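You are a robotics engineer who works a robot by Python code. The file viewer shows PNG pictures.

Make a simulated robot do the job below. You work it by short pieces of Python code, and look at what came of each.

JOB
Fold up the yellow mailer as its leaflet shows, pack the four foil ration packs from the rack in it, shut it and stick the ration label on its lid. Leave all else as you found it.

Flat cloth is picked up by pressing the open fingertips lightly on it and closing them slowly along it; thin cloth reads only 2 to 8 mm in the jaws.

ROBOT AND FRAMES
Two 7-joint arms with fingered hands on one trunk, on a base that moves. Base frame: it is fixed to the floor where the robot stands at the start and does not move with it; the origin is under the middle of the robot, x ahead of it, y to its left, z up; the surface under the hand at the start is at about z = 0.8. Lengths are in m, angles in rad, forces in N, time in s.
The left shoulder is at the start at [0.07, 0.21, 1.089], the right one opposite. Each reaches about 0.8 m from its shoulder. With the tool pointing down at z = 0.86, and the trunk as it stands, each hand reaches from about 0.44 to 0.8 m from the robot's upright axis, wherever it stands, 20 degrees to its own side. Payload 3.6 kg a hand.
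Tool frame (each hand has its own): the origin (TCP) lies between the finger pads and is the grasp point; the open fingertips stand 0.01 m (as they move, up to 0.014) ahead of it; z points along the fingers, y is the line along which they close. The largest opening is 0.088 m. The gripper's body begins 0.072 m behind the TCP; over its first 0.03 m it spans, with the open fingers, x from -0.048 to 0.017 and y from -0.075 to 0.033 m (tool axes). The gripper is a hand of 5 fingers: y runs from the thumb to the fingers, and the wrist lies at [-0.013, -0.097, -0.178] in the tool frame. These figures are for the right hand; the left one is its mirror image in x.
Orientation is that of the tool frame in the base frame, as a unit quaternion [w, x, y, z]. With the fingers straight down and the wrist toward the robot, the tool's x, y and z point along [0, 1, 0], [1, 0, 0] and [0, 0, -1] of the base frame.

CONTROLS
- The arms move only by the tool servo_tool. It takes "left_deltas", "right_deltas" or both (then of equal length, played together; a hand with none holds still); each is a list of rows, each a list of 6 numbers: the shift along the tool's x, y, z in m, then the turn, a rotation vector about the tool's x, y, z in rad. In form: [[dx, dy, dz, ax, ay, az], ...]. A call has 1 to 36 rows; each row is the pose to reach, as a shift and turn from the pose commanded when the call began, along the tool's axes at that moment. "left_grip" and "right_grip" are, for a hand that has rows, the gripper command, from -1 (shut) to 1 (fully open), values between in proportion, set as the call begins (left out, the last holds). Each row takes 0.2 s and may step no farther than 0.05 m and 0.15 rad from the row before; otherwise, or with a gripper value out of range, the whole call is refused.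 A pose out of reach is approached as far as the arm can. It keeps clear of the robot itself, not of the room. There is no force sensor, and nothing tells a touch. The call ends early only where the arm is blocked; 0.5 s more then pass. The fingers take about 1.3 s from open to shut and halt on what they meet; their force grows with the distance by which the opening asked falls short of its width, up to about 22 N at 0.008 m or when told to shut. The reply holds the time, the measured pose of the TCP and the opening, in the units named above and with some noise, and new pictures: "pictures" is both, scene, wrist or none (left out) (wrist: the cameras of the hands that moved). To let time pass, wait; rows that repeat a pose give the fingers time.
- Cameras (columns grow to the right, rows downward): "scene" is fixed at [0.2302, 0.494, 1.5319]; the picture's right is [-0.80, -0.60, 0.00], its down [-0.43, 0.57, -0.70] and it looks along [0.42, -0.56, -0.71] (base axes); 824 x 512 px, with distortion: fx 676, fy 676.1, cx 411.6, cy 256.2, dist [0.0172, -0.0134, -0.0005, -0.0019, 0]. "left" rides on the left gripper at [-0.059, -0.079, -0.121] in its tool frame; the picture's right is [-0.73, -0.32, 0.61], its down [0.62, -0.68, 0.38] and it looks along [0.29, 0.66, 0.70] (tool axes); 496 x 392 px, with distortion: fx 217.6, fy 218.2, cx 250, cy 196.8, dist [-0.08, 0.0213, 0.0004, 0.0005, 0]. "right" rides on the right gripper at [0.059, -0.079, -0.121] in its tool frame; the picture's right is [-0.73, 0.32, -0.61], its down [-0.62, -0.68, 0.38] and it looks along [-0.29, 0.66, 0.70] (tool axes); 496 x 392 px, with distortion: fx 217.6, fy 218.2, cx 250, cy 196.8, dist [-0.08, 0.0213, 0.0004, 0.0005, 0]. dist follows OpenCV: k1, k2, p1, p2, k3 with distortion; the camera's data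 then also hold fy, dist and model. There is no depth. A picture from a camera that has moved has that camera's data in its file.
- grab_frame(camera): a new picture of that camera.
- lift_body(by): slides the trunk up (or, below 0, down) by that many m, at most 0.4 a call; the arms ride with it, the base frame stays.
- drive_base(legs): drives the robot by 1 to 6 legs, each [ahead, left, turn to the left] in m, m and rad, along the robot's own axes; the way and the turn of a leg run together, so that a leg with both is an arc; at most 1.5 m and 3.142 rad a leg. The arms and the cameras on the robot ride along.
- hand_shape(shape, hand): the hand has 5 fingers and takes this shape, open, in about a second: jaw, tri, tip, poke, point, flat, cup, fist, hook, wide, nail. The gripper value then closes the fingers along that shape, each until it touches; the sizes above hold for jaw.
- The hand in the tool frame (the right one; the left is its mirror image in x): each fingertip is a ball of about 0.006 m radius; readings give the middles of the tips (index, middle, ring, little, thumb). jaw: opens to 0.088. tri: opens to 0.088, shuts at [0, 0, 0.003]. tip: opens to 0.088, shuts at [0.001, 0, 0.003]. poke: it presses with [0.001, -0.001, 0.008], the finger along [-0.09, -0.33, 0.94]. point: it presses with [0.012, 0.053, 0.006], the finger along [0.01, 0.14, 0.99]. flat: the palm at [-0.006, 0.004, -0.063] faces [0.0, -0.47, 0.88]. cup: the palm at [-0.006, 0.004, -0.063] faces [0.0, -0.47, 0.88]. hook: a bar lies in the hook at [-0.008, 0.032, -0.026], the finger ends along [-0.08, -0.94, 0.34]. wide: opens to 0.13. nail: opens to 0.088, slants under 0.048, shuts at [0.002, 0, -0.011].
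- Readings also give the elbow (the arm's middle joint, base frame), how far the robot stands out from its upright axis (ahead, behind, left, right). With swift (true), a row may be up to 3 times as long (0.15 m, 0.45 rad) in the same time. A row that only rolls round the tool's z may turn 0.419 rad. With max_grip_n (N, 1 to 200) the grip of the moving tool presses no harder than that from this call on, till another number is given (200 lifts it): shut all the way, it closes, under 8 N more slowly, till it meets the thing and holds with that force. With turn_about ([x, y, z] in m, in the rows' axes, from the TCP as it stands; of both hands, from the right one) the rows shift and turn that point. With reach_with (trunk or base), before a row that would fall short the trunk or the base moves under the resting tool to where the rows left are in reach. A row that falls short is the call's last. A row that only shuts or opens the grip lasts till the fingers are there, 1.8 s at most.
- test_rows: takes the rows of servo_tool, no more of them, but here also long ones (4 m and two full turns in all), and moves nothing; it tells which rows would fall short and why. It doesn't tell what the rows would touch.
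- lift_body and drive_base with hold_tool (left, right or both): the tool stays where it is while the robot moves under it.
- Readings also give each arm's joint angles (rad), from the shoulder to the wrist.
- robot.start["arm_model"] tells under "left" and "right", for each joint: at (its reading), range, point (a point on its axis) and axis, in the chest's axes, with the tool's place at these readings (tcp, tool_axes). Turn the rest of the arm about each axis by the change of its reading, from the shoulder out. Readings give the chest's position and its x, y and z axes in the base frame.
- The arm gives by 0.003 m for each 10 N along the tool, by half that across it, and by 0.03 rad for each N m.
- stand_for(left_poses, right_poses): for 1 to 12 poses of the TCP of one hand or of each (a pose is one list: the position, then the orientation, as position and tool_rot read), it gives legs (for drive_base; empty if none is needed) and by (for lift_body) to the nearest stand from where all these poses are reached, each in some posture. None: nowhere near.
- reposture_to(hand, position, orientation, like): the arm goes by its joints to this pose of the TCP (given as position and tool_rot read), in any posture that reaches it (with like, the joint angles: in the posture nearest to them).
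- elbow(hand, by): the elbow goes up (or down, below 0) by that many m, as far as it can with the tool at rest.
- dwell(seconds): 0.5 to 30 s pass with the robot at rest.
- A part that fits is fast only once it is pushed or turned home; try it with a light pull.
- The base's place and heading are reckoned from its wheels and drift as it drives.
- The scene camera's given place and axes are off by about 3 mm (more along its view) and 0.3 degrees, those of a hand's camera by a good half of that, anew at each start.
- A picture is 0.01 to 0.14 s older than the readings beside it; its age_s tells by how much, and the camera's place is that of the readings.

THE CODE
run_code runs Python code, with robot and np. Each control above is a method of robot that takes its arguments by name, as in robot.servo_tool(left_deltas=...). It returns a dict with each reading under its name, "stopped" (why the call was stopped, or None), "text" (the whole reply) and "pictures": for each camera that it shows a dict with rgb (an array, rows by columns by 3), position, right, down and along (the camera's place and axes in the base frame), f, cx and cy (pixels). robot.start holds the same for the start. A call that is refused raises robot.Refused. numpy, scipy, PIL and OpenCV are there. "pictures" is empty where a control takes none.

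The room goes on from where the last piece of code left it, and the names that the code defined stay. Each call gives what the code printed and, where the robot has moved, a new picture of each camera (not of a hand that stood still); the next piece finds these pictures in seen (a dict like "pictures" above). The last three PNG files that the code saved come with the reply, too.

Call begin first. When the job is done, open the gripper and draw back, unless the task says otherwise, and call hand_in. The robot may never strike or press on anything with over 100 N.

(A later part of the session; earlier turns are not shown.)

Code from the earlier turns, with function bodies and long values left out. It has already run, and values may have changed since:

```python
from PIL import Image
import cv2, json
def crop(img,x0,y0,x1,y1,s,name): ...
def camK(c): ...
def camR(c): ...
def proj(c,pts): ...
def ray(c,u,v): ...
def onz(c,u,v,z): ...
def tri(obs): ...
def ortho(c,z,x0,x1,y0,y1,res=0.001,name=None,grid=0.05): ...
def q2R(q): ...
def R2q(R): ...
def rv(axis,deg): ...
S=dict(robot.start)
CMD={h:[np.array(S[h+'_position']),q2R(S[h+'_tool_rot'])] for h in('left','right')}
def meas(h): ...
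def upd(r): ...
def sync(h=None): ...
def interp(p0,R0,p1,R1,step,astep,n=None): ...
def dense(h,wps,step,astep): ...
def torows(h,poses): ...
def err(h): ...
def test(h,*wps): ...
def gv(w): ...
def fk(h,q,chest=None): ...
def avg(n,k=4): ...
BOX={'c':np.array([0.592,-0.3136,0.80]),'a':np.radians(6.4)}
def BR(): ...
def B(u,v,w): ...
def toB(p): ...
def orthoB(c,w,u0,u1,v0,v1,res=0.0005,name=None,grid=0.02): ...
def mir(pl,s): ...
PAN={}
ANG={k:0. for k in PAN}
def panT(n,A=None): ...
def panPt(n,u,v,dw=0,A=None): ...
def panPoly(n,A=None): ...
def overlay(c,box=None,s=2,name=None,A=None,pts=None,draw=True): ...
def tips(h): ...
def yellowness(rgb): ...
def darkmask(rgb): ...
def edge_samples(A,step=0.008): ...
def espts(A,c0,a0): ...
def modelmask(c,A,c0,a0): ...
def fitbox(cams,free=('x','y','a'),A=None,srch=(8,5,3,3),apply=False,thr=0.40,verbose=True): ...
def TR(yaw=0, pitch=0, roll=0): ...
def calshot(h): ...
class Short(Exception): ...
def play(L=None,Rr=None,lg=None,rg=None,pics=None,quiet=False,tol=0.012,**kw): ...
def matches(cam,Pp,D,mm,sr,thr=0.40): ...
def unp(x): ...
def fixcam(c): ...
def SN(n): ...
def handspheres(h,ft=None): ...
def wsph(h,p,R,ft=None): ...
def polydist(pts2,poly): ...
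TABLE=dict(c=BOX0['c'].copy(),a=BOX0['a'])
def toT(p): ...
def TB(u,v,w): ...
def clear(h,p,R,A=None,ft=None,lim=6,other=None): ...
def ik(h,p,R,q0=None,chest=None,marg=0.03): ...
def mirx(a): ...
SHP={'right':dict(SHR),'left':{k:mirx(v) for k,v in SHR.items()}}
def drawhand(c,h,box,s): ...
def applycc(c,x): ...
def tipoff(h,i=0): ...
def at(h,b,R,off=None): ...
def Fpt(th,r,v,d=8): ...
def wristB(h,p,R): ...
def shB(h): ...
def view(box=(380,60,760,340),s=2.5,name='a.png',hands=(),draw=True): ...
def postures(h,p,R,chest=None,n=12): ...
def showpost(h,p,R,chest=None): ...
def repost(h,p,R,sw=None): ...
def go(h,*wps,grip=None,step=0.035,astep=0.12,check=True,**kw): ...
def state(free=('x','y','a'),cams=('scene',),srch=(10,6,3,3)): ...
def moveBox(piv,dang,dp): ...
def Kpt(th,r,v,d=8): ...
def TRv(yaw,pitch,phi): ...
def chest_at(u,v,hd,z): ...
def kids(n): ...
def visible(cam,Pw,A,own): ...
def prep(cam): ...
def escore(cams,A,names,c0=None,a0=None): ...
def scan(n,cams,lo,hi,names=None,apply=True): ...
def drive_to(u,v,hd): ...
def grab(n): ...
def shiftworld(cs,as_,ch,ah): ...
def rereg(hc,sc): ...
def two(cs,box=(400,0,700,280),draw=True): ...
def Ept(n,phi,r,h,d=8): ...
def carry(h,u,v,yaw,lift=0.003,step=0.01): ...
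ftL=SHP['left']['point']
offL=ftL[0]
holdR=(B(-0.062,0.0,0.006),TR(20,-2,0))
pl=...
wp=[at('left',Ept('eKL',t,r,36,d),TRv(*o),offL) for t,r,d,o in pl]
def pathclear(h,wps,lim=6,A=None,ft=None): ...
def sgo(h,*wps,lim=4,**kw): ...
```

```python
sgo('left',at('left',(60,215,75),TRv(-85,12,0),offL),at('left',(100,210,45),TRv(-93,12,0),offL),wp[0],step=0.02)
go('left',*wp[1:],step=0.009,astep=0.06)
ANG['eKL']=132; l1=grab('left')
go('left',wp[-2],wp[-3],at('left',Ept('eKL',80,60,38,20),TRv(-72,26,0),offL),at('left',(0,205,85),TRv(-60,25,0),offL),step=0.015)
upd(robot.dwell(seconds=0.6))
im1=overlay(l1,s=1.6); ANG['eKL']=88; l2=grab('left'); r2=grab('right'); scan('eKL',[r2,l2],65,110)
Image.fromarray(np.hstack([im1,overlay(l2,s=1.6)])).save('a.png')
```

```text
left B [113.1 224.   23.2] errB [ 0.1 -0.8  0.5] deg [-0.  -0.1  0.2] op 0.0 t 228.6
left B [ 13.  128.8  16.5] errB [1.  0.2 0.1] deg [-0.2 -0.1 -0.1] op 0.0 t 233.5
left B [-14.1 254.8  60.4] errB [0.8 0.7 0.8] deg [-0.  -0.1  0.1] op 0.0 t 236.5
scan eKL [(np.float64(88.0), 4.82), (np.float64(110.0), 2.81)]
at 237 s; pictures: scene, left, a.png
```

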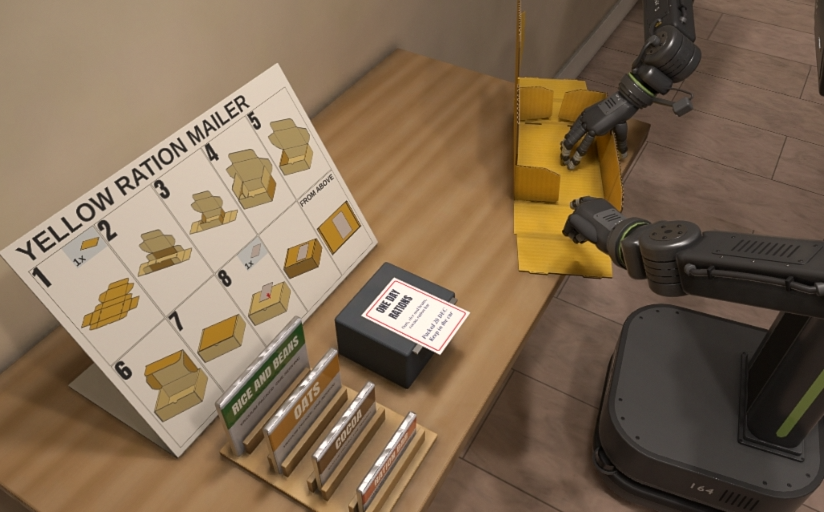

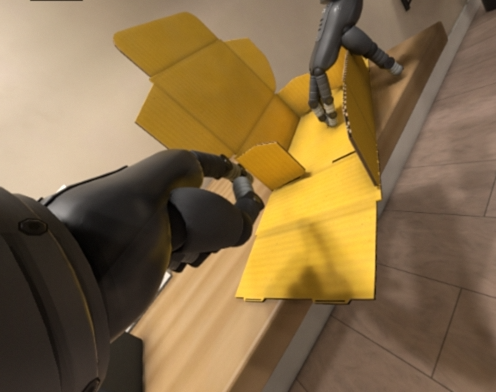

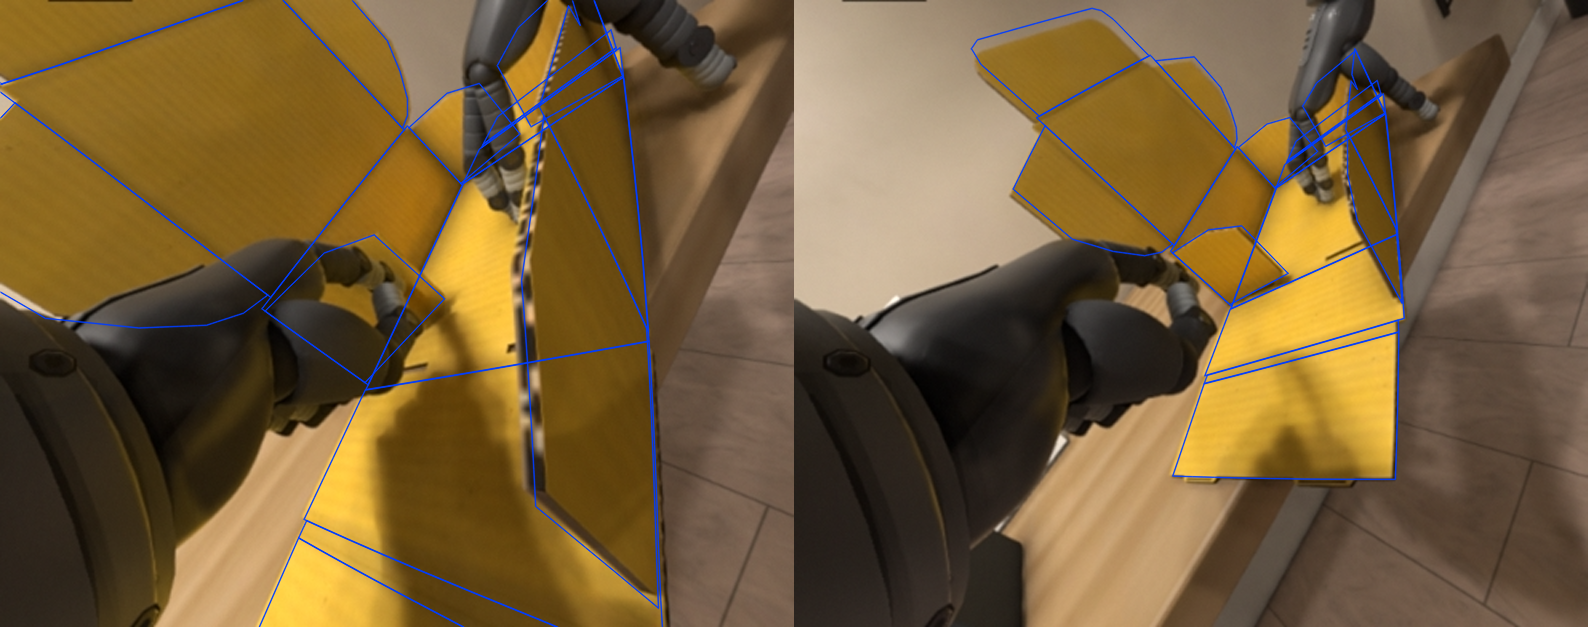

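```python
pl=[(0,56,22,(-25,36,0)),(0,56,8,(-25,36,0)),(25,56,8,(-28,34,0)),(50,56,8,(-35,32,0)),(75,56,8,(-47,30,0)),(100,56,8,(-60,30,0)),(118,56,8,(-68,30,0)),(133,56,8,(-74,30,0))]
wp=[at('left',Ept('eFL',t,r,36,d),TRv(*o),offL) for t,r,d,o in pl]
for w,x_ in zip(wp,pl): print(x_[0],clear('left',*w,A=dict(ANG,eFL=x_[0]),lim=10))
pre=[at('left',(-55,225,60),TRv(-45,36,0),offL),at('left',(-105,212,45),TRv(-30,38,0),offL)]
sgo('left',*pre,wp[0],step=0.02)
go('left',*wp[1:],step=0.009,astep=0.06)
ANG['eFL']=131
go('left',wp[-2],wp[-3],at('left',Ept('eFL',85,60,38,25),TRv(-55,30,0),offL),at('left',(-10,210,85),TRv(-65,25,0),offL),step=0.015)
upd(robot.dwell(seconds=0.6))
ANG['eFL']=88; cs=[grab('scene'),grab('left'),grab('right')]
fitbox(cs,('x','y','a','F','K','lid'),apply=True,srch=(5,3,3))
for n in('eFL','eKL','eFR','eKR'): scan(n,cs,70,105)
scan('F',cs,75,100,kids('F')); two(cs,(420,0,720,290))
```

```text
0 {}
0 {'eFL/f0': 5, 'eFL/tip0': 2}
25 {'eFL/f0': 5, 'eFL/tip0': 2}
50 {'eFL/f0': 5, 'eFL/tip0': 2}
75 {'eFL/f0': 5, 'eFL/tip0': 2}
100 {'eFL/f0': 4, 'eFL/tip0': 1}
118 {'eFL/f0': 3, 'eFL/tip0': 1}
133 {'eFL/f0': 3, 'eFL/tip0': 1}
left B [-133.5  197.5   -0.7] errB [ 0.8 -0.7 -1.6] deg [-0.1 -0.1  0.2] op 0.0 t 239.9
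left B [-30.8 130.9  10.7] errB [ 2.1  1.3 -1. ] deg [-0.2 -0.2  0.2] op 0.0806 t 244.7
left B [-18.8 260.6  59.6] errB [1.8 0.4 0. ] deg [-0.  -0.1 -0.1] op 0.0806 t 247.8
fit {'x': 2.3, 'y': 0.5, 'a': 0.6, 'F': 84.0, 'K': 88.0, 'lid': -3.2} n [146, 118, 19] med 0.89
scan eFL [(np.float64(89.0), 6.47)]
scan eKL [(np.float64(87.0), 6.96)]
scan eFR [(np.float64(76.0), 2.1), (np.float64(83.0), 2.06)]
scan eKR [(np.float64(90.0), 3.29), (np.float64(74.0), 3.06)]
scan F [(np.float64(83.0), 19.19)]
at 248 s; pictures: scene, left, a.png
```

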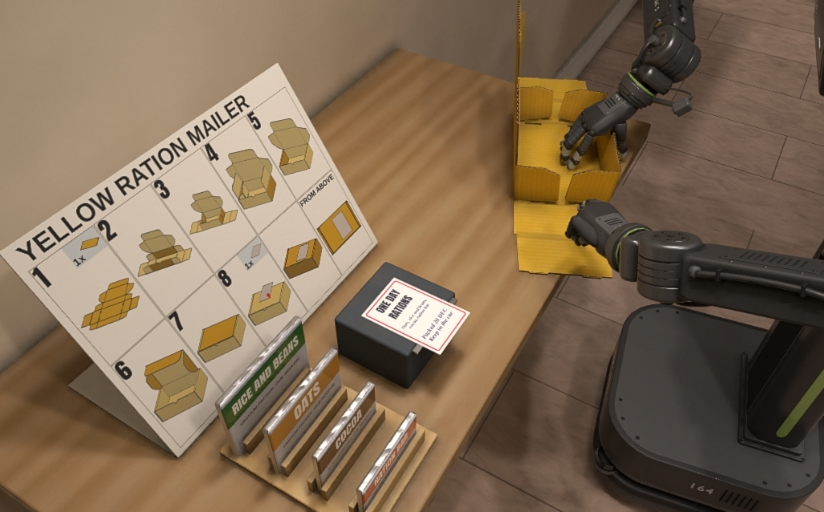

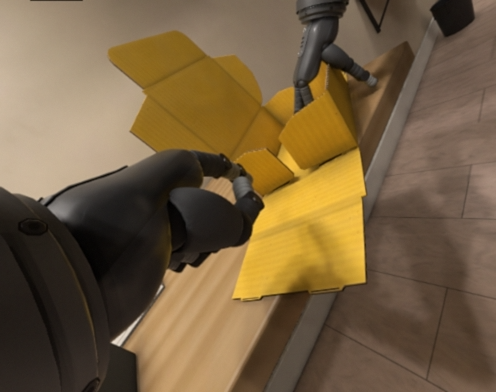

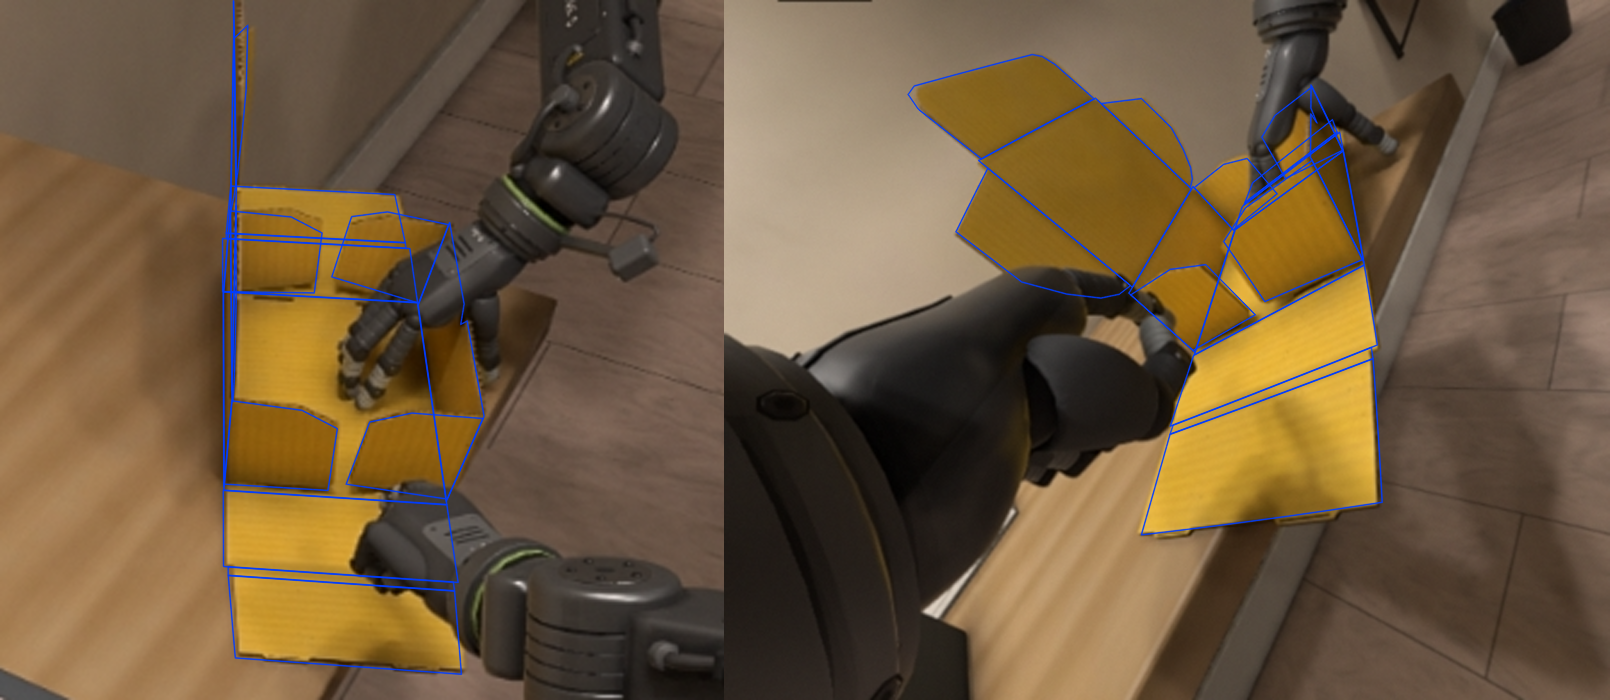

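```python
ANG.update(eFR=86,eKR=85,K=87,lid=-1.5)
def Spt(s,th,r,u,d=8):
    t=np.radians(th); return (u,s*(116.5+r*np.cos(t)+d*np.sin(t)),1.5+r*np.sin(t)-d*np.cos(t))
pl=[((-62,315,60),(-50,42,0),{}),((-62,305,-18),(-50,45,0),{}),((-40,258,-18),(-50,45,0),{}),
    (Spt(1,10,140,-38),(-55,45,0),dict(SL=7,PL=3,IL=3)),(Spt(1,25,135,-32),(-62,45,0),dict(SL=16,PL=9,IL=9)),
    (Spt(1,42,105,-22),(-72,45,0),dict(SL=36,PL=9,IL=9)),(Spt(1,58,72,-12),(-80,42,0),dict(SL=58)),(Spt(1,72,60,-6),(-82,38,0),dict(SL=72)),(Spt(1,91,58,-4),(-82,34,0),dict(SL=90))]
wp=[at('left',b,TRv(*o),offL) for b,o,a in pl]
for w,x_ in zip(wp,pl): print(np.round(x_[0]),clear('left',*w,A=dict(ANG,**x_[2]),lim=8))
print(test('left',*wp)[:250])
```

```text
[-62 315  60] {}
[-62 305 -18] {}
[-40 258 -18] {'IL/f0': 0}
[-38. 256.  18.] {'IL/f0': -5, 'IL/tip0': 3}
[-32. 242.  51.] {'IL/f0': -2, 'IL/tip0': 1}
[-22. 200.  66.] {'IL/f0': 2, 'IL/tip0': 1}
[-12. 161.  58.] {'SL/f0': 5, 'SL/tip0': 3, 'PL/f0': 4, 'PL/tip0': 4, 'IL/f0': 6}
[ -6. 143.  56.] {'SL/f0': 5, 'SL/tip0': 3}
[ -4. 123.  60.] {'eFL/tip0': 6, 'eKL/tip0': 7, 'SL/f0': 5, 'SL/tip0': 1}
every row is in reach
left fingertips at the last pose, as now bent (base frame): [[0.531, -0.32, 0.855], [0.498, -0.25, 0.863], [0.506, -0.239, 0.865], [0.511, -0.23, 0.868], [0.506, -0.296, 0.86]]
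at 248 s; pictures: scene
```

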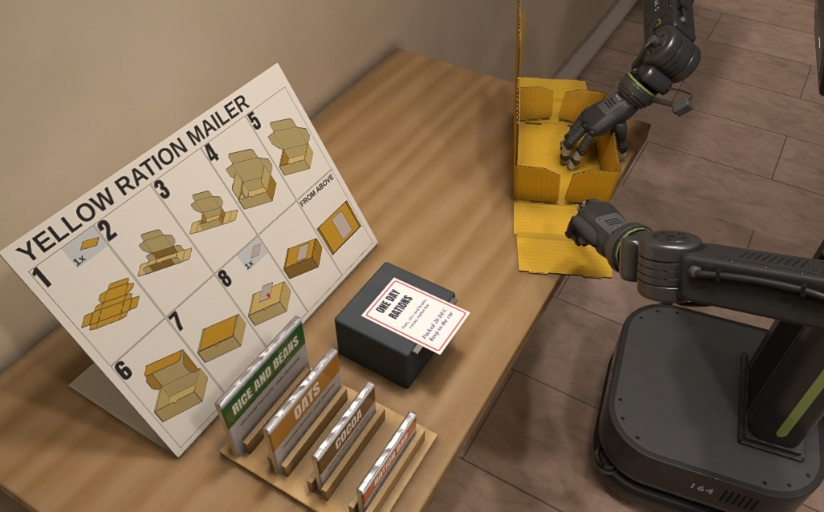

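```python
p,R=CMD['right']; go('right',(p+[0,0,-0.002],R))
sgo('left',*wp[:2],step=0.025)
go('left',wp[2],step=0.012)
go('left',*wp[3:7],step=0.01,astep=0.06)
ANG['SL']=58; c1=grab('scene')
go('left',*wp[7:],step=0.008,astep=0.06)
im=overlay(c1,(440,20,720,300),2.5); ANG['SL']=88; c2=grab('scene'); print(err('right'))
Image.fromarray(np.hstack([im,overlay(c2,(440,20,720,300),2.5)])).save('a.png')
```

```text
right B [-63.6   2.   12.7] errB [0.6 0.7 8.7] deg [ 1.  -1.3 -0.1] op 0.0864 t 248.9
left B [-75.9 342.8 -58.6] errB [1.8 1.  0.4] deg [0.1 0.2 0. ] op 0.0806 t 252.1
left B [-54.5 294.2 -59.1] errB [ 1.2 -0.6 -0.1] deg [ 0.   0.2 -0.1] op 0.0806 t 253.6
left B [ -4.9 204.2  20.2] errB [2.7 0.9 0.8] deg [ 0.1 -0.1  0.4] op 0.0806 t 257.7
left B [  3.5 169.6  27.9] errB [ 2.3 -0.5  1.2] deg [ 0.  -0.3  0. ] op 0.0806 t 259.5
(array([0.0003, 0.0007, 0.0084]), array([ 1.1493, -1.3648, -0.117 ]))
at 259 s; pictures: scene, left, a.png
```

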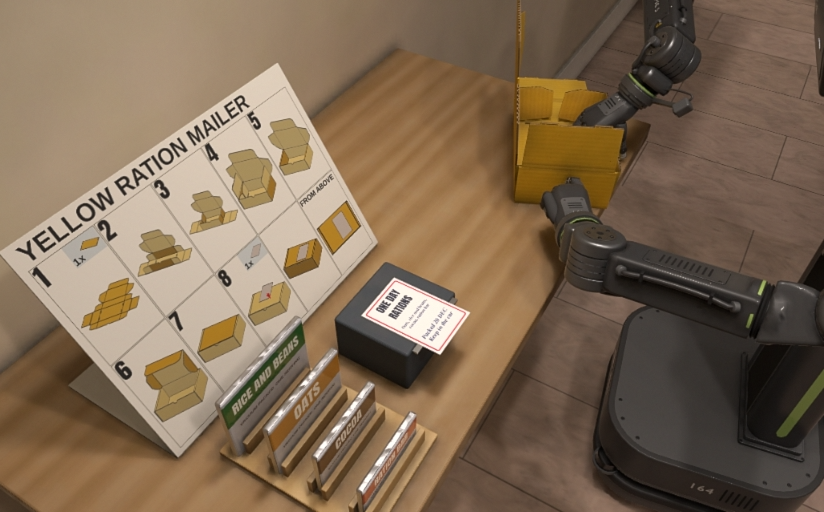

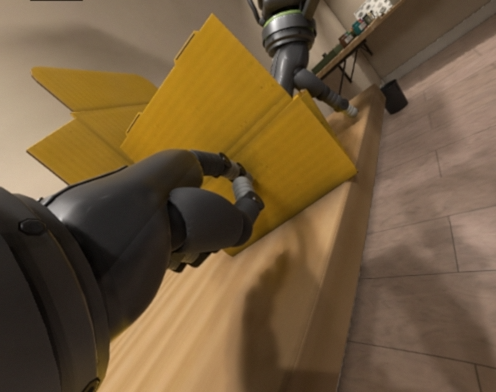

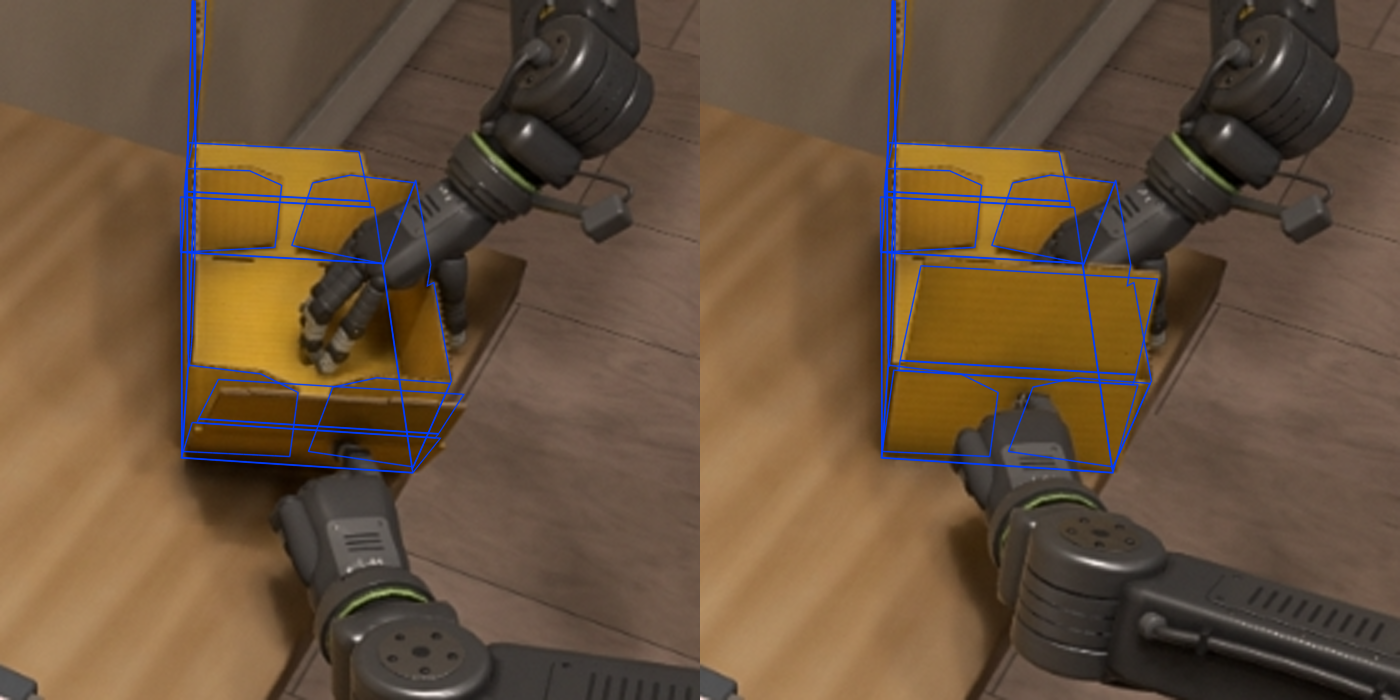

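```python
go('left',wp[7],at('left',Spt(1,50,62,-10),TRv(-78,40,0),offL),at('left',(-20,250,60),TRv(-70,35,0),offL),step=0.012)
sgo_A=dict(ANG,SL=55); ANG['SL']=52
upd(robot.dwell(seconds=0.5)); cs=[grab('scene'),grab('left')]; scan('SL',cs,35,75,kids('SL'))
sgo('left',at('left',(0,280,170),TRv(-65,20,0),offL))
p,R=CMD['right']; go('right',(p+[0,0,0.02],R),(p+[0,0,0.125],R),step=0.02)
ftR=SHP['right']['point']; offR=ftR[0]
plR=[((-42,-315,60),(60,42,0),{}),((-42,-305,-18),(60,45,0),{}),((-25,-258,-18),(60,45,0),{}),
    (Spt(-1,10,140,-25),(62,45,0),dict(SR=7,PR=3,IR=3)),(Spt(-1,25,135,-22),(66,45,0),dict(SR=16,PR=9,IR=9)),
    (Spt(-1,42,105,-16),(72,45,0),dict(SR=36,PR=9,IR=9)),(Spt(-1,58,72,-12),(78,42,0),dict(SR=58)),(Spt(-1,72,60,-6),(80,38,0),dict(SR=72)),(Spt(-1,91,58,-4),(80,34,0),dict(SR=90))]
holdL=(B(-0.062,0.0,0.005),TR(-20,-2,0))
for b,o,a in plR: print(np.round(b),clear('right',*at('right',b,TRv(*o),offR),A=dict(ANG,**a),lim=8,ft=ftR,other=holdL))
def chestB(u,v,hd,z): return (B(u,v,z-0.8),rv([0,0,1],np.degrees(BOX['a'])+hd))
for st in [(-0.45,-0.10,10,1.187)]:
    ch=chestB(*st); print(toT(ch[0])); showpost('left',*holdL,ch)
    for i in(1,8): showpost('right',*at('right',plR[i][0],TRv(*plR[i][1]),offR),ch)
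    showpost('right',B(-0.005,-0.11,0.03),TR(88,0,0),ch);showpost('right',B(-0.005,-0.12,0.09),TR(88,60,0),ch)
```

```text
left B [-23.1 297.   25.6] errB [ 1.3  0.8 -0.7] deg [-0.1 -0.4  0.1] op 0.0806 t 262.6
scan SL [(np.float64(44.0), 13.39), (np.float64(69.0), 11.07)]
left B [-10.1 332.6 149.4] errB [1.4 0.5 0.4] deg [0.1 0.2 0.1] op 0.0806 t 264.5
right B [-62.7   1.3 129.8] errB [ 1.6 -0.1  0.8] deg [-0.2 -0.  -0. ] op 0.0873 t 266.3
[ -42 -315   60] {}
[ -42 -305  -18] {}
[ -25 -258  -18] {'IR/f0': -2}
[ -25. -256.   18.] {'IR/f0': -8, 'IR/tip0': -1}
[ -22. -242.   51.] {'IR/f0': -5, 'IR/tip0': -3}
[ -16. -200.   66.] {'IR/f0': -1, 'IR/tip0': -2}
[ -12. -161.   58.] {'SR/f0': 2, 'SR/tip0': 0, 'PR/f0': 2, 'PR/tip0': 1, 'IR/f0': 2, 'IR/tip0': 5}
[  -6. -143.   56.] {'SR/f0': 3, 'SR/tip0': 0, 'PR/f0': 6}
[  -4. -123.   60.] {'eFR/f0': 4, 'eFR/tip0': 2, 'eKR/tip0': 6, 'SR/f0': 3, 'SR/tip0': -1, 'PR/f0': 8}
[-0.3749 -0.3797  0.387 ]
left [(20, 0.01, 6), (40, 0.08, 6), (60, 0.17, 6), (80, 0.29, 6), (100, 0.41, 6), (120, 0.2, 3), (140, -0.04, 3)]
right [(20, -0.19, 6), (40, 0.04, 6), (60, 0.24, 6), (80, 0.4, 6), (100, 0.49, 6), (120, 0.48, 6), (140, 0.38, 6)]
right [(20, 0.05, 6), (40, 0.32, 6), (60, 0.59, 6), (80, 0.75, 4), (100, 0.75, 4), (120, 0.38, 3), (140, -0.09, 3)]
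right [(20, -0.2, 6), (40, 0.03, 6), (60, 0.29, 6), (80, 0.57, 6), (100, 0.65, 4), (120, 0.26, 3), (140, -0.65, 5)]
right [(20, 0.07, 6), (40, 0.29, 6), (60, 0.47, 6), (80, 0.56, 6), (100, 0.54, 6), (120, 0.4, 3), (140, -0.03, 3)]
at 266 s; pictures: scene, right, left
```

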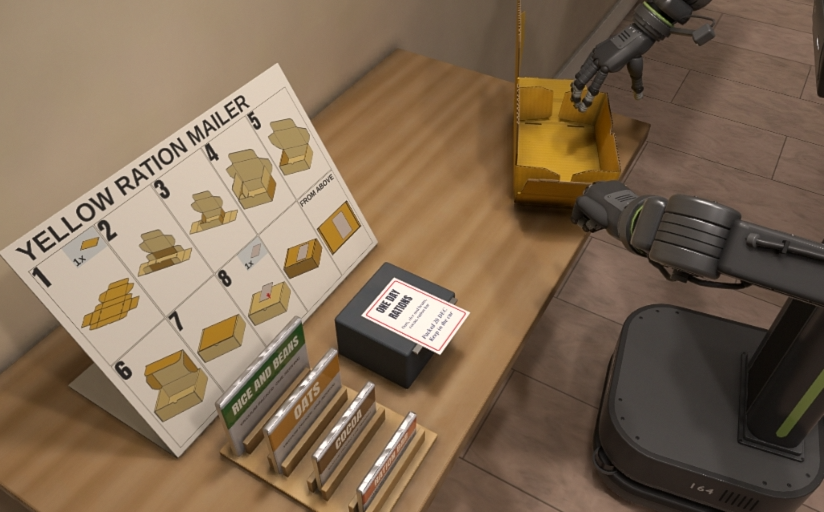

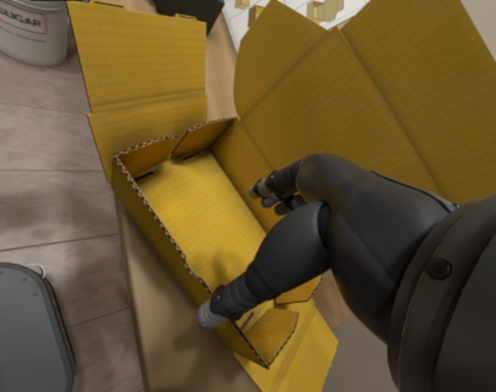

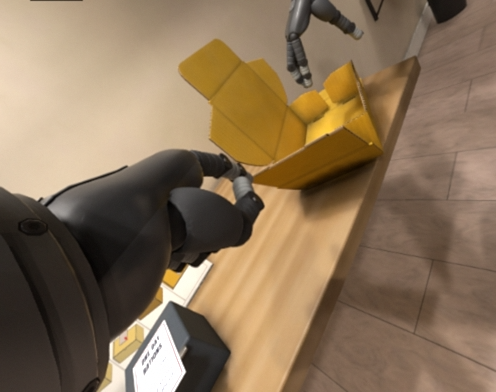

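```python
def driveB(u,v,hd):
    t=toT(B(u,v,0)); drive_to(t[0],t[1],hd+np.degrees(BOX['a']-TABLE['a']))
driveB(-0.46,-0.10,10)
print(toB(meas('left')[0]),toB(meas('right')[0]),S['left_joint angles'],S['right_joint angles'])
l=avg('left',2); r_=avg('right',2); c=avg('scene',2)
fitbox([c,l,r_],('SL','PL','F','K','lid'),apply=True,srch=(6,4,3))
fitbox([l],srch=(10,6,3,3));fitbox([r_],srch=(10,6,3,3));fitbox([c]);
Image.fromarray(np.hstack([overlay(l,s=1.6),overlay(r_,s=1.6)])).save('a.png')
```

```text
None [0.2651, -0.7567, 0.708] [-0.383  -0.3894  0.3906]
[-0.1898  0.3126  0.1481] [-0.1019 -0.0123  0.1311] [-0.866, 0.934, 0.845, 2.087, 1.983, -1.049, -1.049] [1.55, 0.405, -1.843, 2.26, 0.756, -1.236, 1.442]
fit {'SL': 56.2, 'PL': -11.2, 'F': 83.6, 'K': 87.6, 'lid': -0.7} n [137, 104, 64] med 1.36
fit {'x': -12.7, 'y': -4.7, 'a': 3.8} n [109] med 0.87
fit {'x': 1.8, 'y': -6.9, 'a': -1.4} n [86] med 0.9
fit {'x': -2.2, 'y': 4.9, 'a': -0.5} n [145] med 0.7
at 270 s; pictures: scene, right, left, a.png
```

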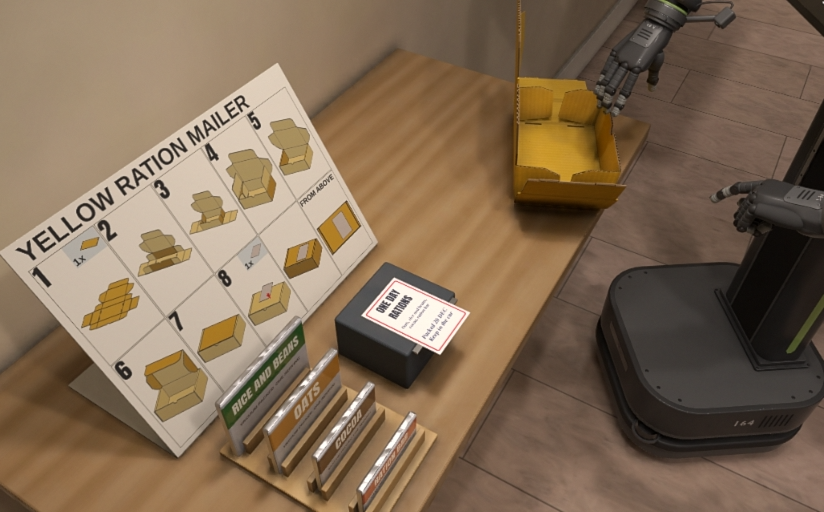

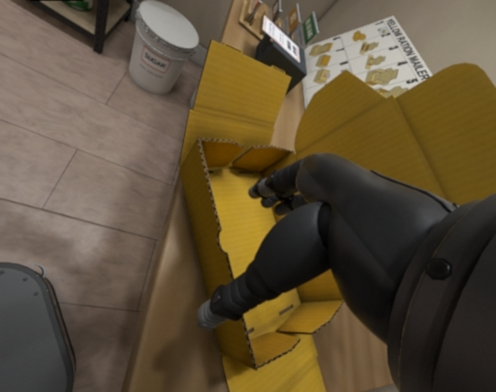

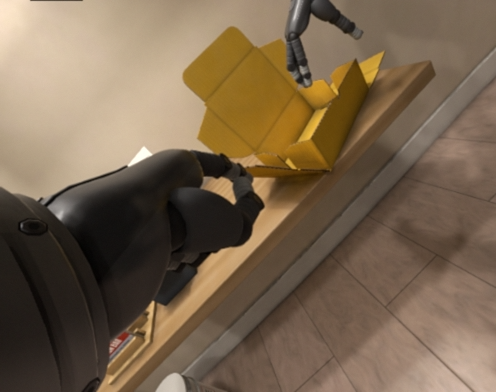

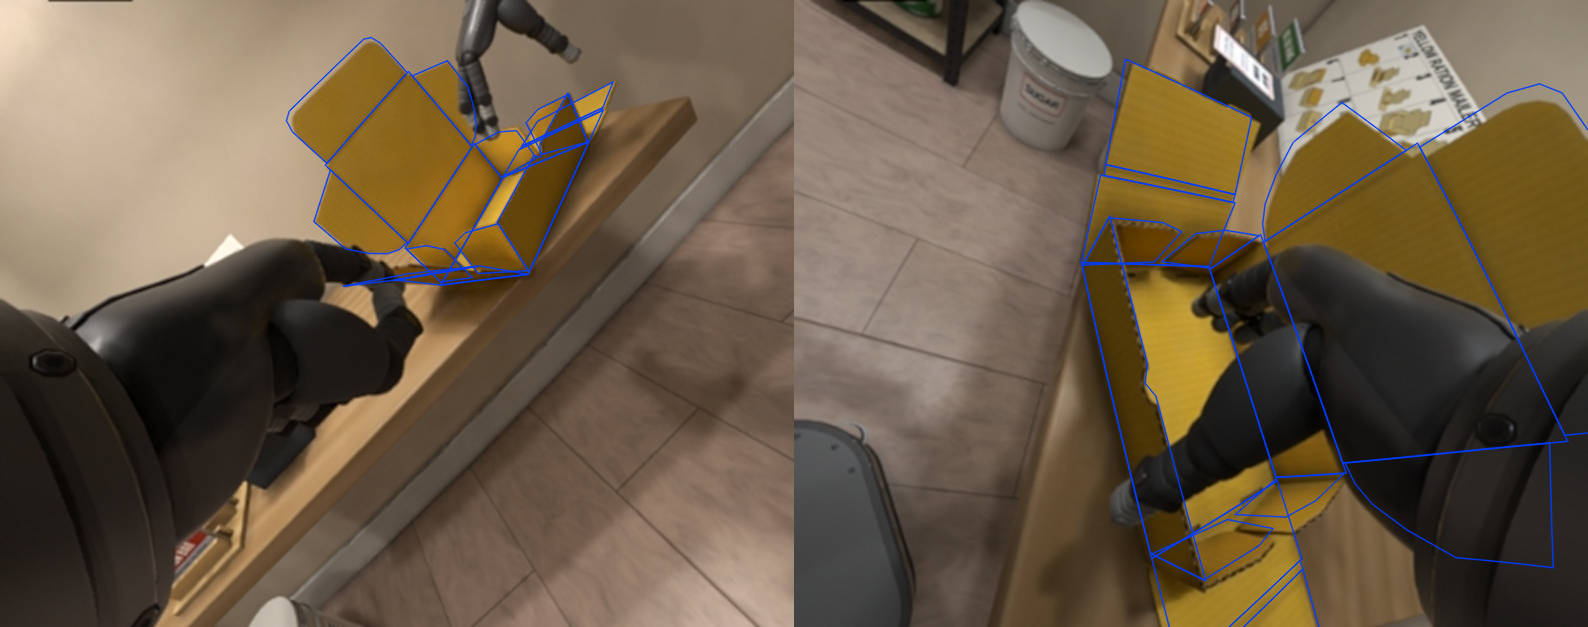

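```python
ANG.update(SL=50,PL=-3,IL=0)
sgo('right',(B(-0.06,-0.12,0.13),TR(40,0,0)),(B(0.0,-0.24,0.11),TR(70,0,5)))
upd(robot.hand_shape(shape='point',hand='right'))
upd(robot.hand_shape(shape='jaw',hand='left'))
sgo('left',(B(-0.12,0.20,0.18),TR(-35,10,0)),(B(-0.07,0.03,0.13),TR(-20,0,0)),grip=1)
upd(robot.dwell(seconds=0.5))
l=avg('left',2); r_=avg('right',2)
def orthoM(c,w,u0,u1,v0,v1,res=0.0004):
    im=orthoB(c,w,u0,u1,v0,v1,res,grid=0); f=lambda u,v:(int((v1-v/1e3)/res),int((u1-u/1e3)/res))
    for n in('base','SR','IR','PR'):
        if n=='base' or abs(ANG['SR'])<5: cv2.polylines(im,[np.array([f(*p) for p in PAN[n][3]])],True,(0,60,255),1)
    for s in(1,-1):
        for t in(1,-1): cv2.rectangle(im,f(t*24,s*107.3),f(t*54,s*111.7),(255,0,0),1)
    return im
Image.fromarray(np.vstack([orthoM(r_,0.003,-0.1,0.1,-0.3,0.14),orthoM(l,0.003,-0.1,0.1,-0.3,0.14)])).save('a.png')
fitbox([l],srch=(10,6,3,3));fitbox([r_],srch=(10,6,3,3));fitbox([l,r_],srch=(10,6,3,3));
```

```text
right B [  -0.3 -239.2  108.4] errB [-0.3  0.8 -1.6] deg [ 0.1  0.2 -0.1] op 0.0873 t 272.6
left B [-69.2  30.7 132.8] errB [0.8 0.7 2.8] deg [ 0.2 -0.1  0. ] op 0.0818 t 278.9
fit {'x': 0.3, 'y': -1.7, 'a': -1.1} n [86] med 0.91
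fit {'x': 5.1, 'y': -4.9, 'a': -1.4} n [99] med 1.06
fit {'x': 3.6, 'y': -4.8, 'a': -1.1} n [89, 96] med 1.63
at 280 s; pictures: scene, right, left, a.png
```

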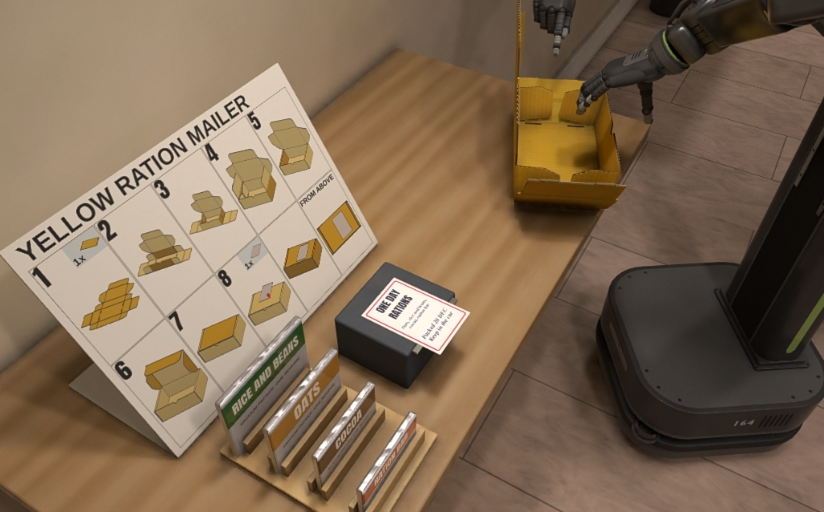

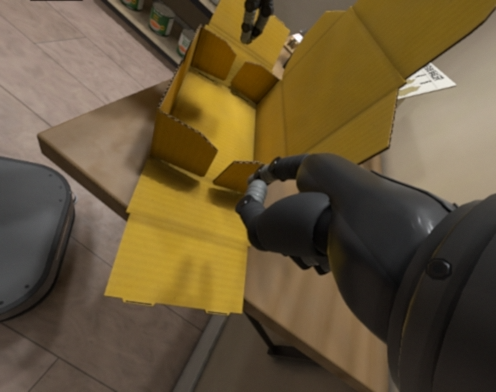

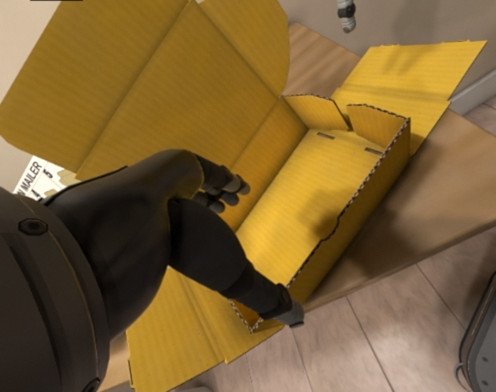

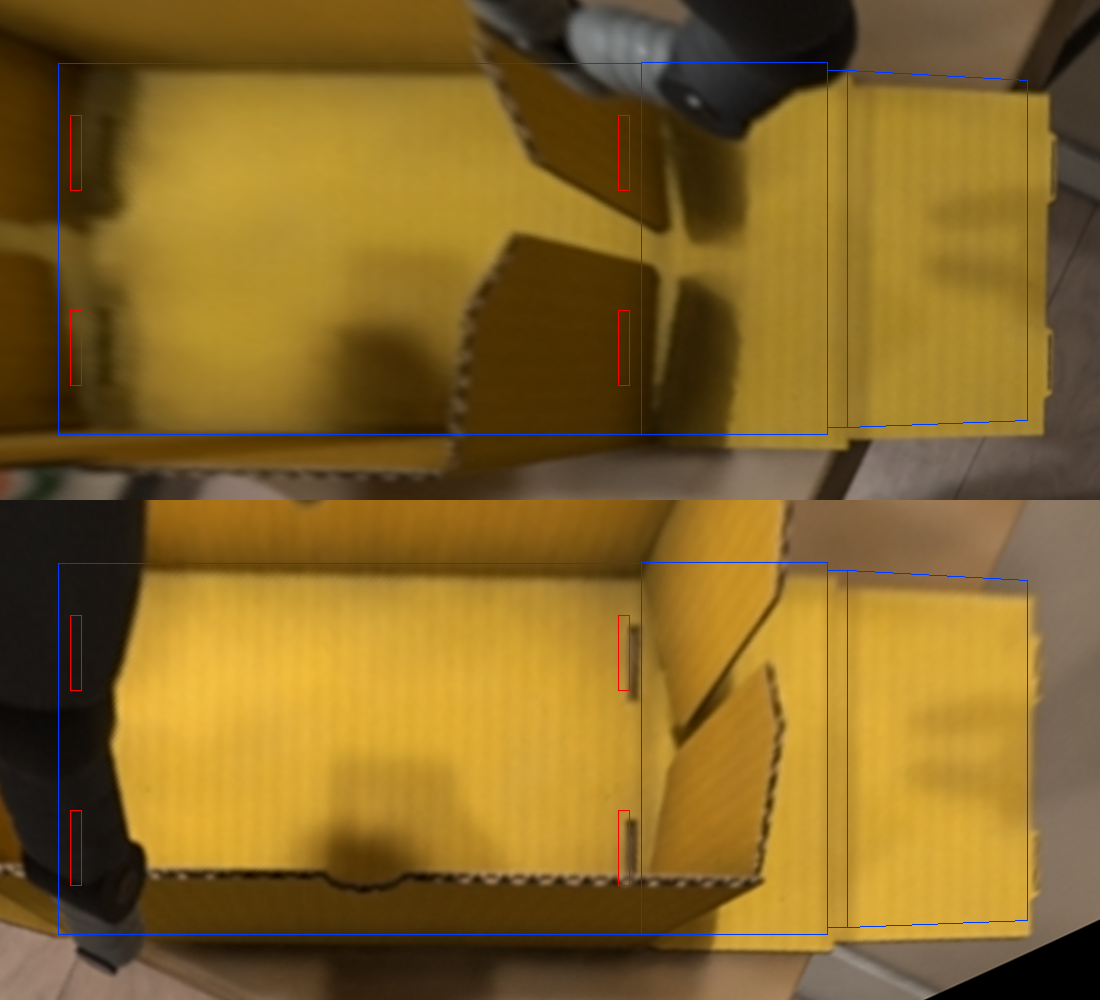

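```python
DZ=0.0
shiftworld(BOX['c'].copy(),BOX['a'],B(-0.0032,-0.0055,0),BOX['a']-np.radians(0.6))
holdL=(B(-0.062,0.010,0.005),TR(-20,-2,0))
go('left',(B(-0.062,0.01,0.10),holdL[1]),(B(-0.062,0.01,0.02),holdL[1]),step=0.02); go('left',holdL,step=0.005)
print(np.round(toB(tips('left'))*1e3))
wp=[at('right',b,TRv(*o),offR) for b,o,a in plR]
sgo('right',*wp[:2],step=0.025)
go('right',wp[2],step=0.012)
go('right',*wp[3:7],step=0.01,astep=0.06)
ANG['SR']=58; cs=[grab('scene'),grab('left')]; two(cs,(440,0,720,280))
```

```text
TEST left hand would fall short: row 1, 2 (row 1: joint 1, 2 at its end (1 is at the shoulder); short by 0.031 m and 0.035 rad; another posture of the arm reaches the last pose; with reach_with the robot looks for a place from which the rows are in reach)
left fingertips at the last pose, as now bent (base frame): [[0.59, -0.451, 0.8
Traceback (most recent call last):
  File "code63", line 5, in <module>
    go('left',(B(-0.062,0.01,0.10),holdL[1]),(B(-0.062,0.01,0.02),holdL[1]),step=0.02); go('left',holdL,step=0.005)
    ~~^^^^^^^^^^^^^^^^^^^^^^^^^^^^^^^^^^^^^^^^^^^^^^^^^^^^^^^^^^^^^^^^^^^^^^^^^^^^^^^^
  File "code27", line 26, in go
    if not t.startswith('every row'): print('TEST',t[:330]); raise Short()
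                                                             ^^^^^^^^^^^^^
Short
at 283 s; pictures: scene
```

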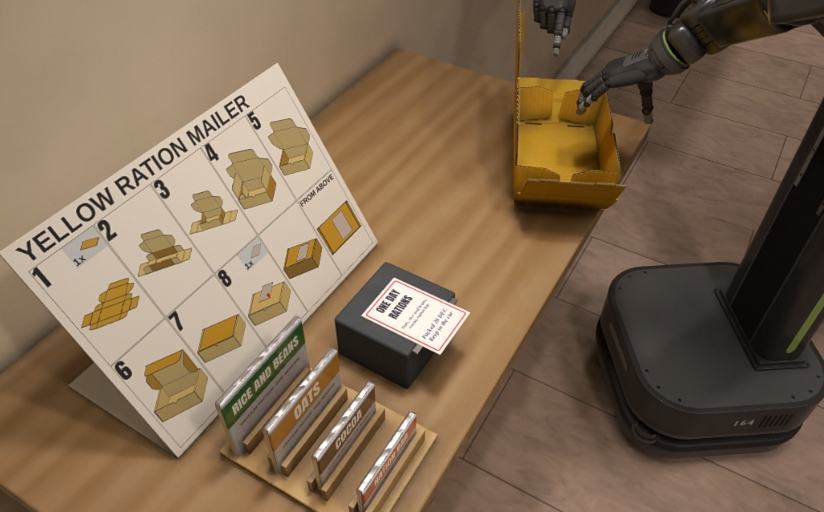

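```python
print(S['left_joint angles'],toB(S['left_elbow']))
def simrepost(h,p,R,sw):
    ps=[x for x in postures(h,p,R) if x[4]<0.02 and x[0]==sw]; q1=ps[0][3]; q0=np.array(S[h+'_joint angles']); out={}; tr=[]
    for t in np.linspace(0,1,15):
        pp,RR,_,_=fk(h,q0+(q1-q0)*t); tr.append(toB(pp))
        for k,v in clear(h,pp,RR,lim=25).items(): out[k]=min(out.get(k,99),v)
    print(np.round(q1,2),round(ps[0][1],2),out,np.round(np.min(tr,0),2),np.round(np.max(tr,0),2))
tgt=(B(-0.10,0.03,0.17),TR(-20,5,0)); showpost('left',*tgt)
for sw in(80,100,120): simrepost('left',*tgt,sw)
```

```text
[-1.162, 2.517, 0.805, 2.358, 0.628, -0.857, 1.646] [-0.2087  0.3141  0.4725]
left [(20, -0.45, 6), (40, -0.31, 6), (60, -0.13, 6), (80, -0.03, 4), (100, -0.03, 4), (120, -0.03, 4), (140, -0.03, 4)]
[ 1.18  0.9  -1.41  2.54  0.65 -1.34  1.13] -0.03 {'IL/tip0': 23, 'IL/f1': 23, 'IL/tip1': 17, 'IL/tip2': 25} [-0.12  0.03  0.13] [-0.05  0.31  0.19]
[ 1.69  0.86 -1.94  2.54  0.64 -1.14  1.42] -0.03 {} [-0.11  0.03  0.13] [-0.05  0.31  0.2 ]
[ 2.07  0.68 -2.33  2.54  0.55 -0.95  1.74] -0.03 {} [-0.1   0.    0.13] [-0.05  0.3   0.2 ]
at 283 s; pictures: none, as the robot has not moved
```

```python
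tgt=(B(-0.075,-0.01,0.155),TR(-20,3,0)); simrepost('left',*tgt,100)
repost('left',*tgt,100)
go('left',(B(-0.062,0.01,0.10),holdL[1]),(B(-0.062,0.01,0.02),holdL[1]),step=0.02); go('left',holdL,step=0.005)
print(np.round(toB(tips('left'))*1e3))
wp=[at('right',b,TRv(*o),offR) for b,o,a in plR]
sgo('right',*wp[:2],step=0.025)
go('right',wp[2],step=0.012)
go('right',*wp[3:7],step=0.01,astep=0.06)
ANG['SR']=58; cs=[grab('scene'),grab('left')]; two(cs,(440,0,720,280))
```

```text
[ 1.64  0.66 -1.9   2.4   0.68 -1.17  1.46] 0.12 {'IL/f0': 23, 'IL/tip0': 19, 'IL/f1': 11, 'IL/tip1': 5, 'IL/f2': 14, 'IL/tip2': 8} [-0.1  -0.01  0.13] [-0.05  0.32  0.19]
repost left None 100 [1.604, 0.679, -1.84, 2.409, 0.696, -1.203, 1.415] [-0.5  0.5 -0.6]
left B [-62.9   9.   19.6] errB [-0.9 -1.  -0.4] deg [ 0.2  0.1 -0.1] op 0.0818 t 291.2
left B [-63.    9.   11.8] errB [-1.  -1.   6.8] deg [ 0.4 -1.2 -0.1] op 0.0845 t 292.4
[[ -18.  -12.   10.]
 [ -13.    1.    9.]
 [  -7.   14.   11.]
 [  -6.   26.   28.]
 [-109.   26.   12.]]
right B [ -54.  -348.2  -53.2] errB [-2.9 -4.2  5.8] deg [ 2.5  0.2 -0.5] op 0.0 t 296.7
right B [ -36.1 -304.3  -51.8] errB [-2.  -7.3  7.2] deg [ 3.9  0.8 -1. ] op 0.0 t 298.6
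right B [ -10.4 -206.5   20.1] errB [-1.3 -3.1  0.7] deg [ 0.4  0.  -0.1] op 0.0806 t 302.7
at 303 s; pictures: scene, right, left, a.png
```

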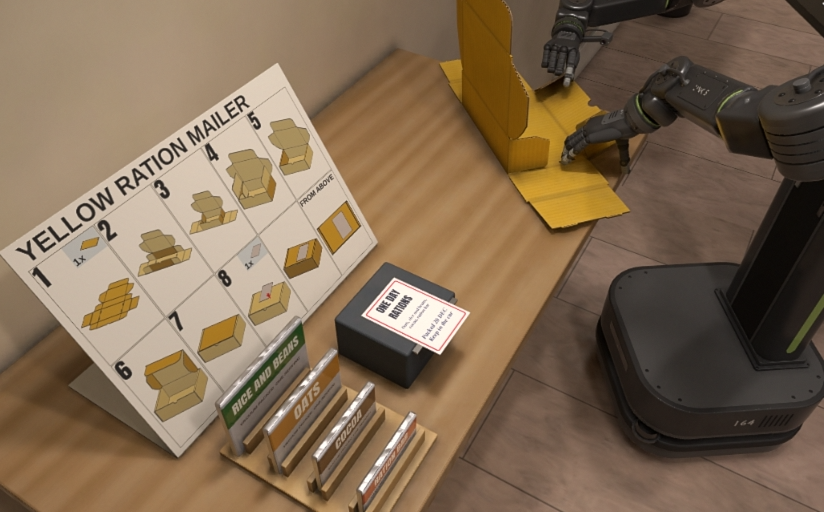

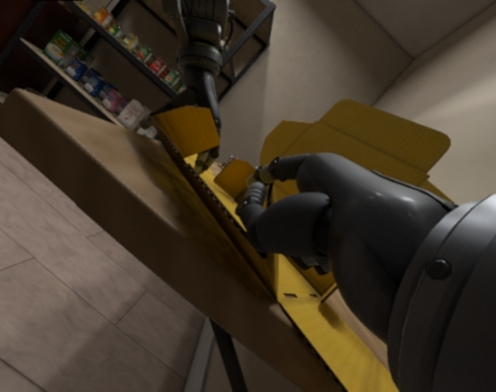

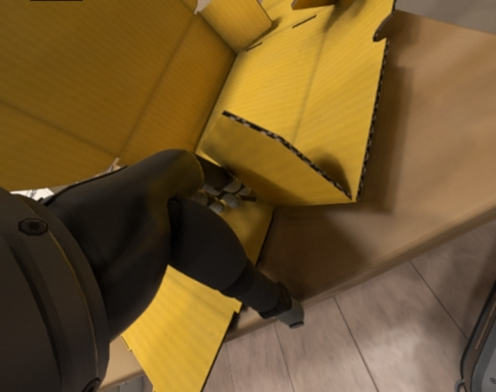

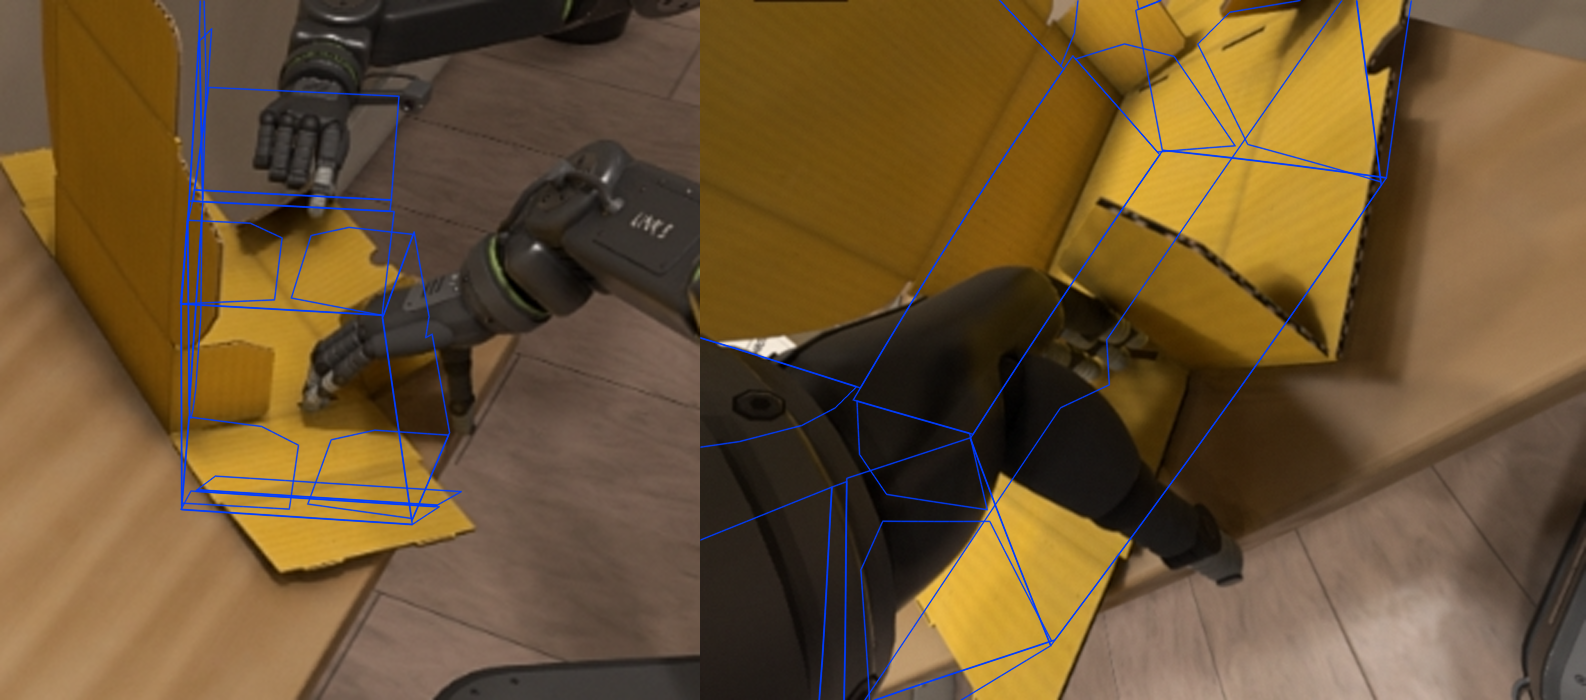

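```python
print(S['right_joint angles'],S['left_joint angles'],toB(S['right_elbow']),toB(S['left_elbow']),err('left'),err('right'))
c=avg('scene',3); Image.fromarray(overlay(c,(400,0,700,260),4.5,draw=False)).save('a.png')
l=avg('left',2); r_=avg('right',2); Image.fromarray(np.hstack([overlay(l,s=1.7,draw=False),overlay(r_,s=1.7,draw=False)])).save('b.png')
```

```text
[-0.082, 0.628, -0.138, 1.665, 2.011, -1.014, -1.553] [1.307, 0.648, -1.993, 2.115, 0.375, -1.009, 1.41] [-0.3143 -0.4739  0.1362] [-0.2069  0.3144  0.3077] (array([0.0002, 0.0015, 0.009 ]), array([ 0.9109, -1.506 ,  0.5171])) (array([ 0.0005, -0.0033,  0.0007]), array([ 0.4118,  0.0306, -0.1058]))
at 303 s; pictures: a.png, b.png
```

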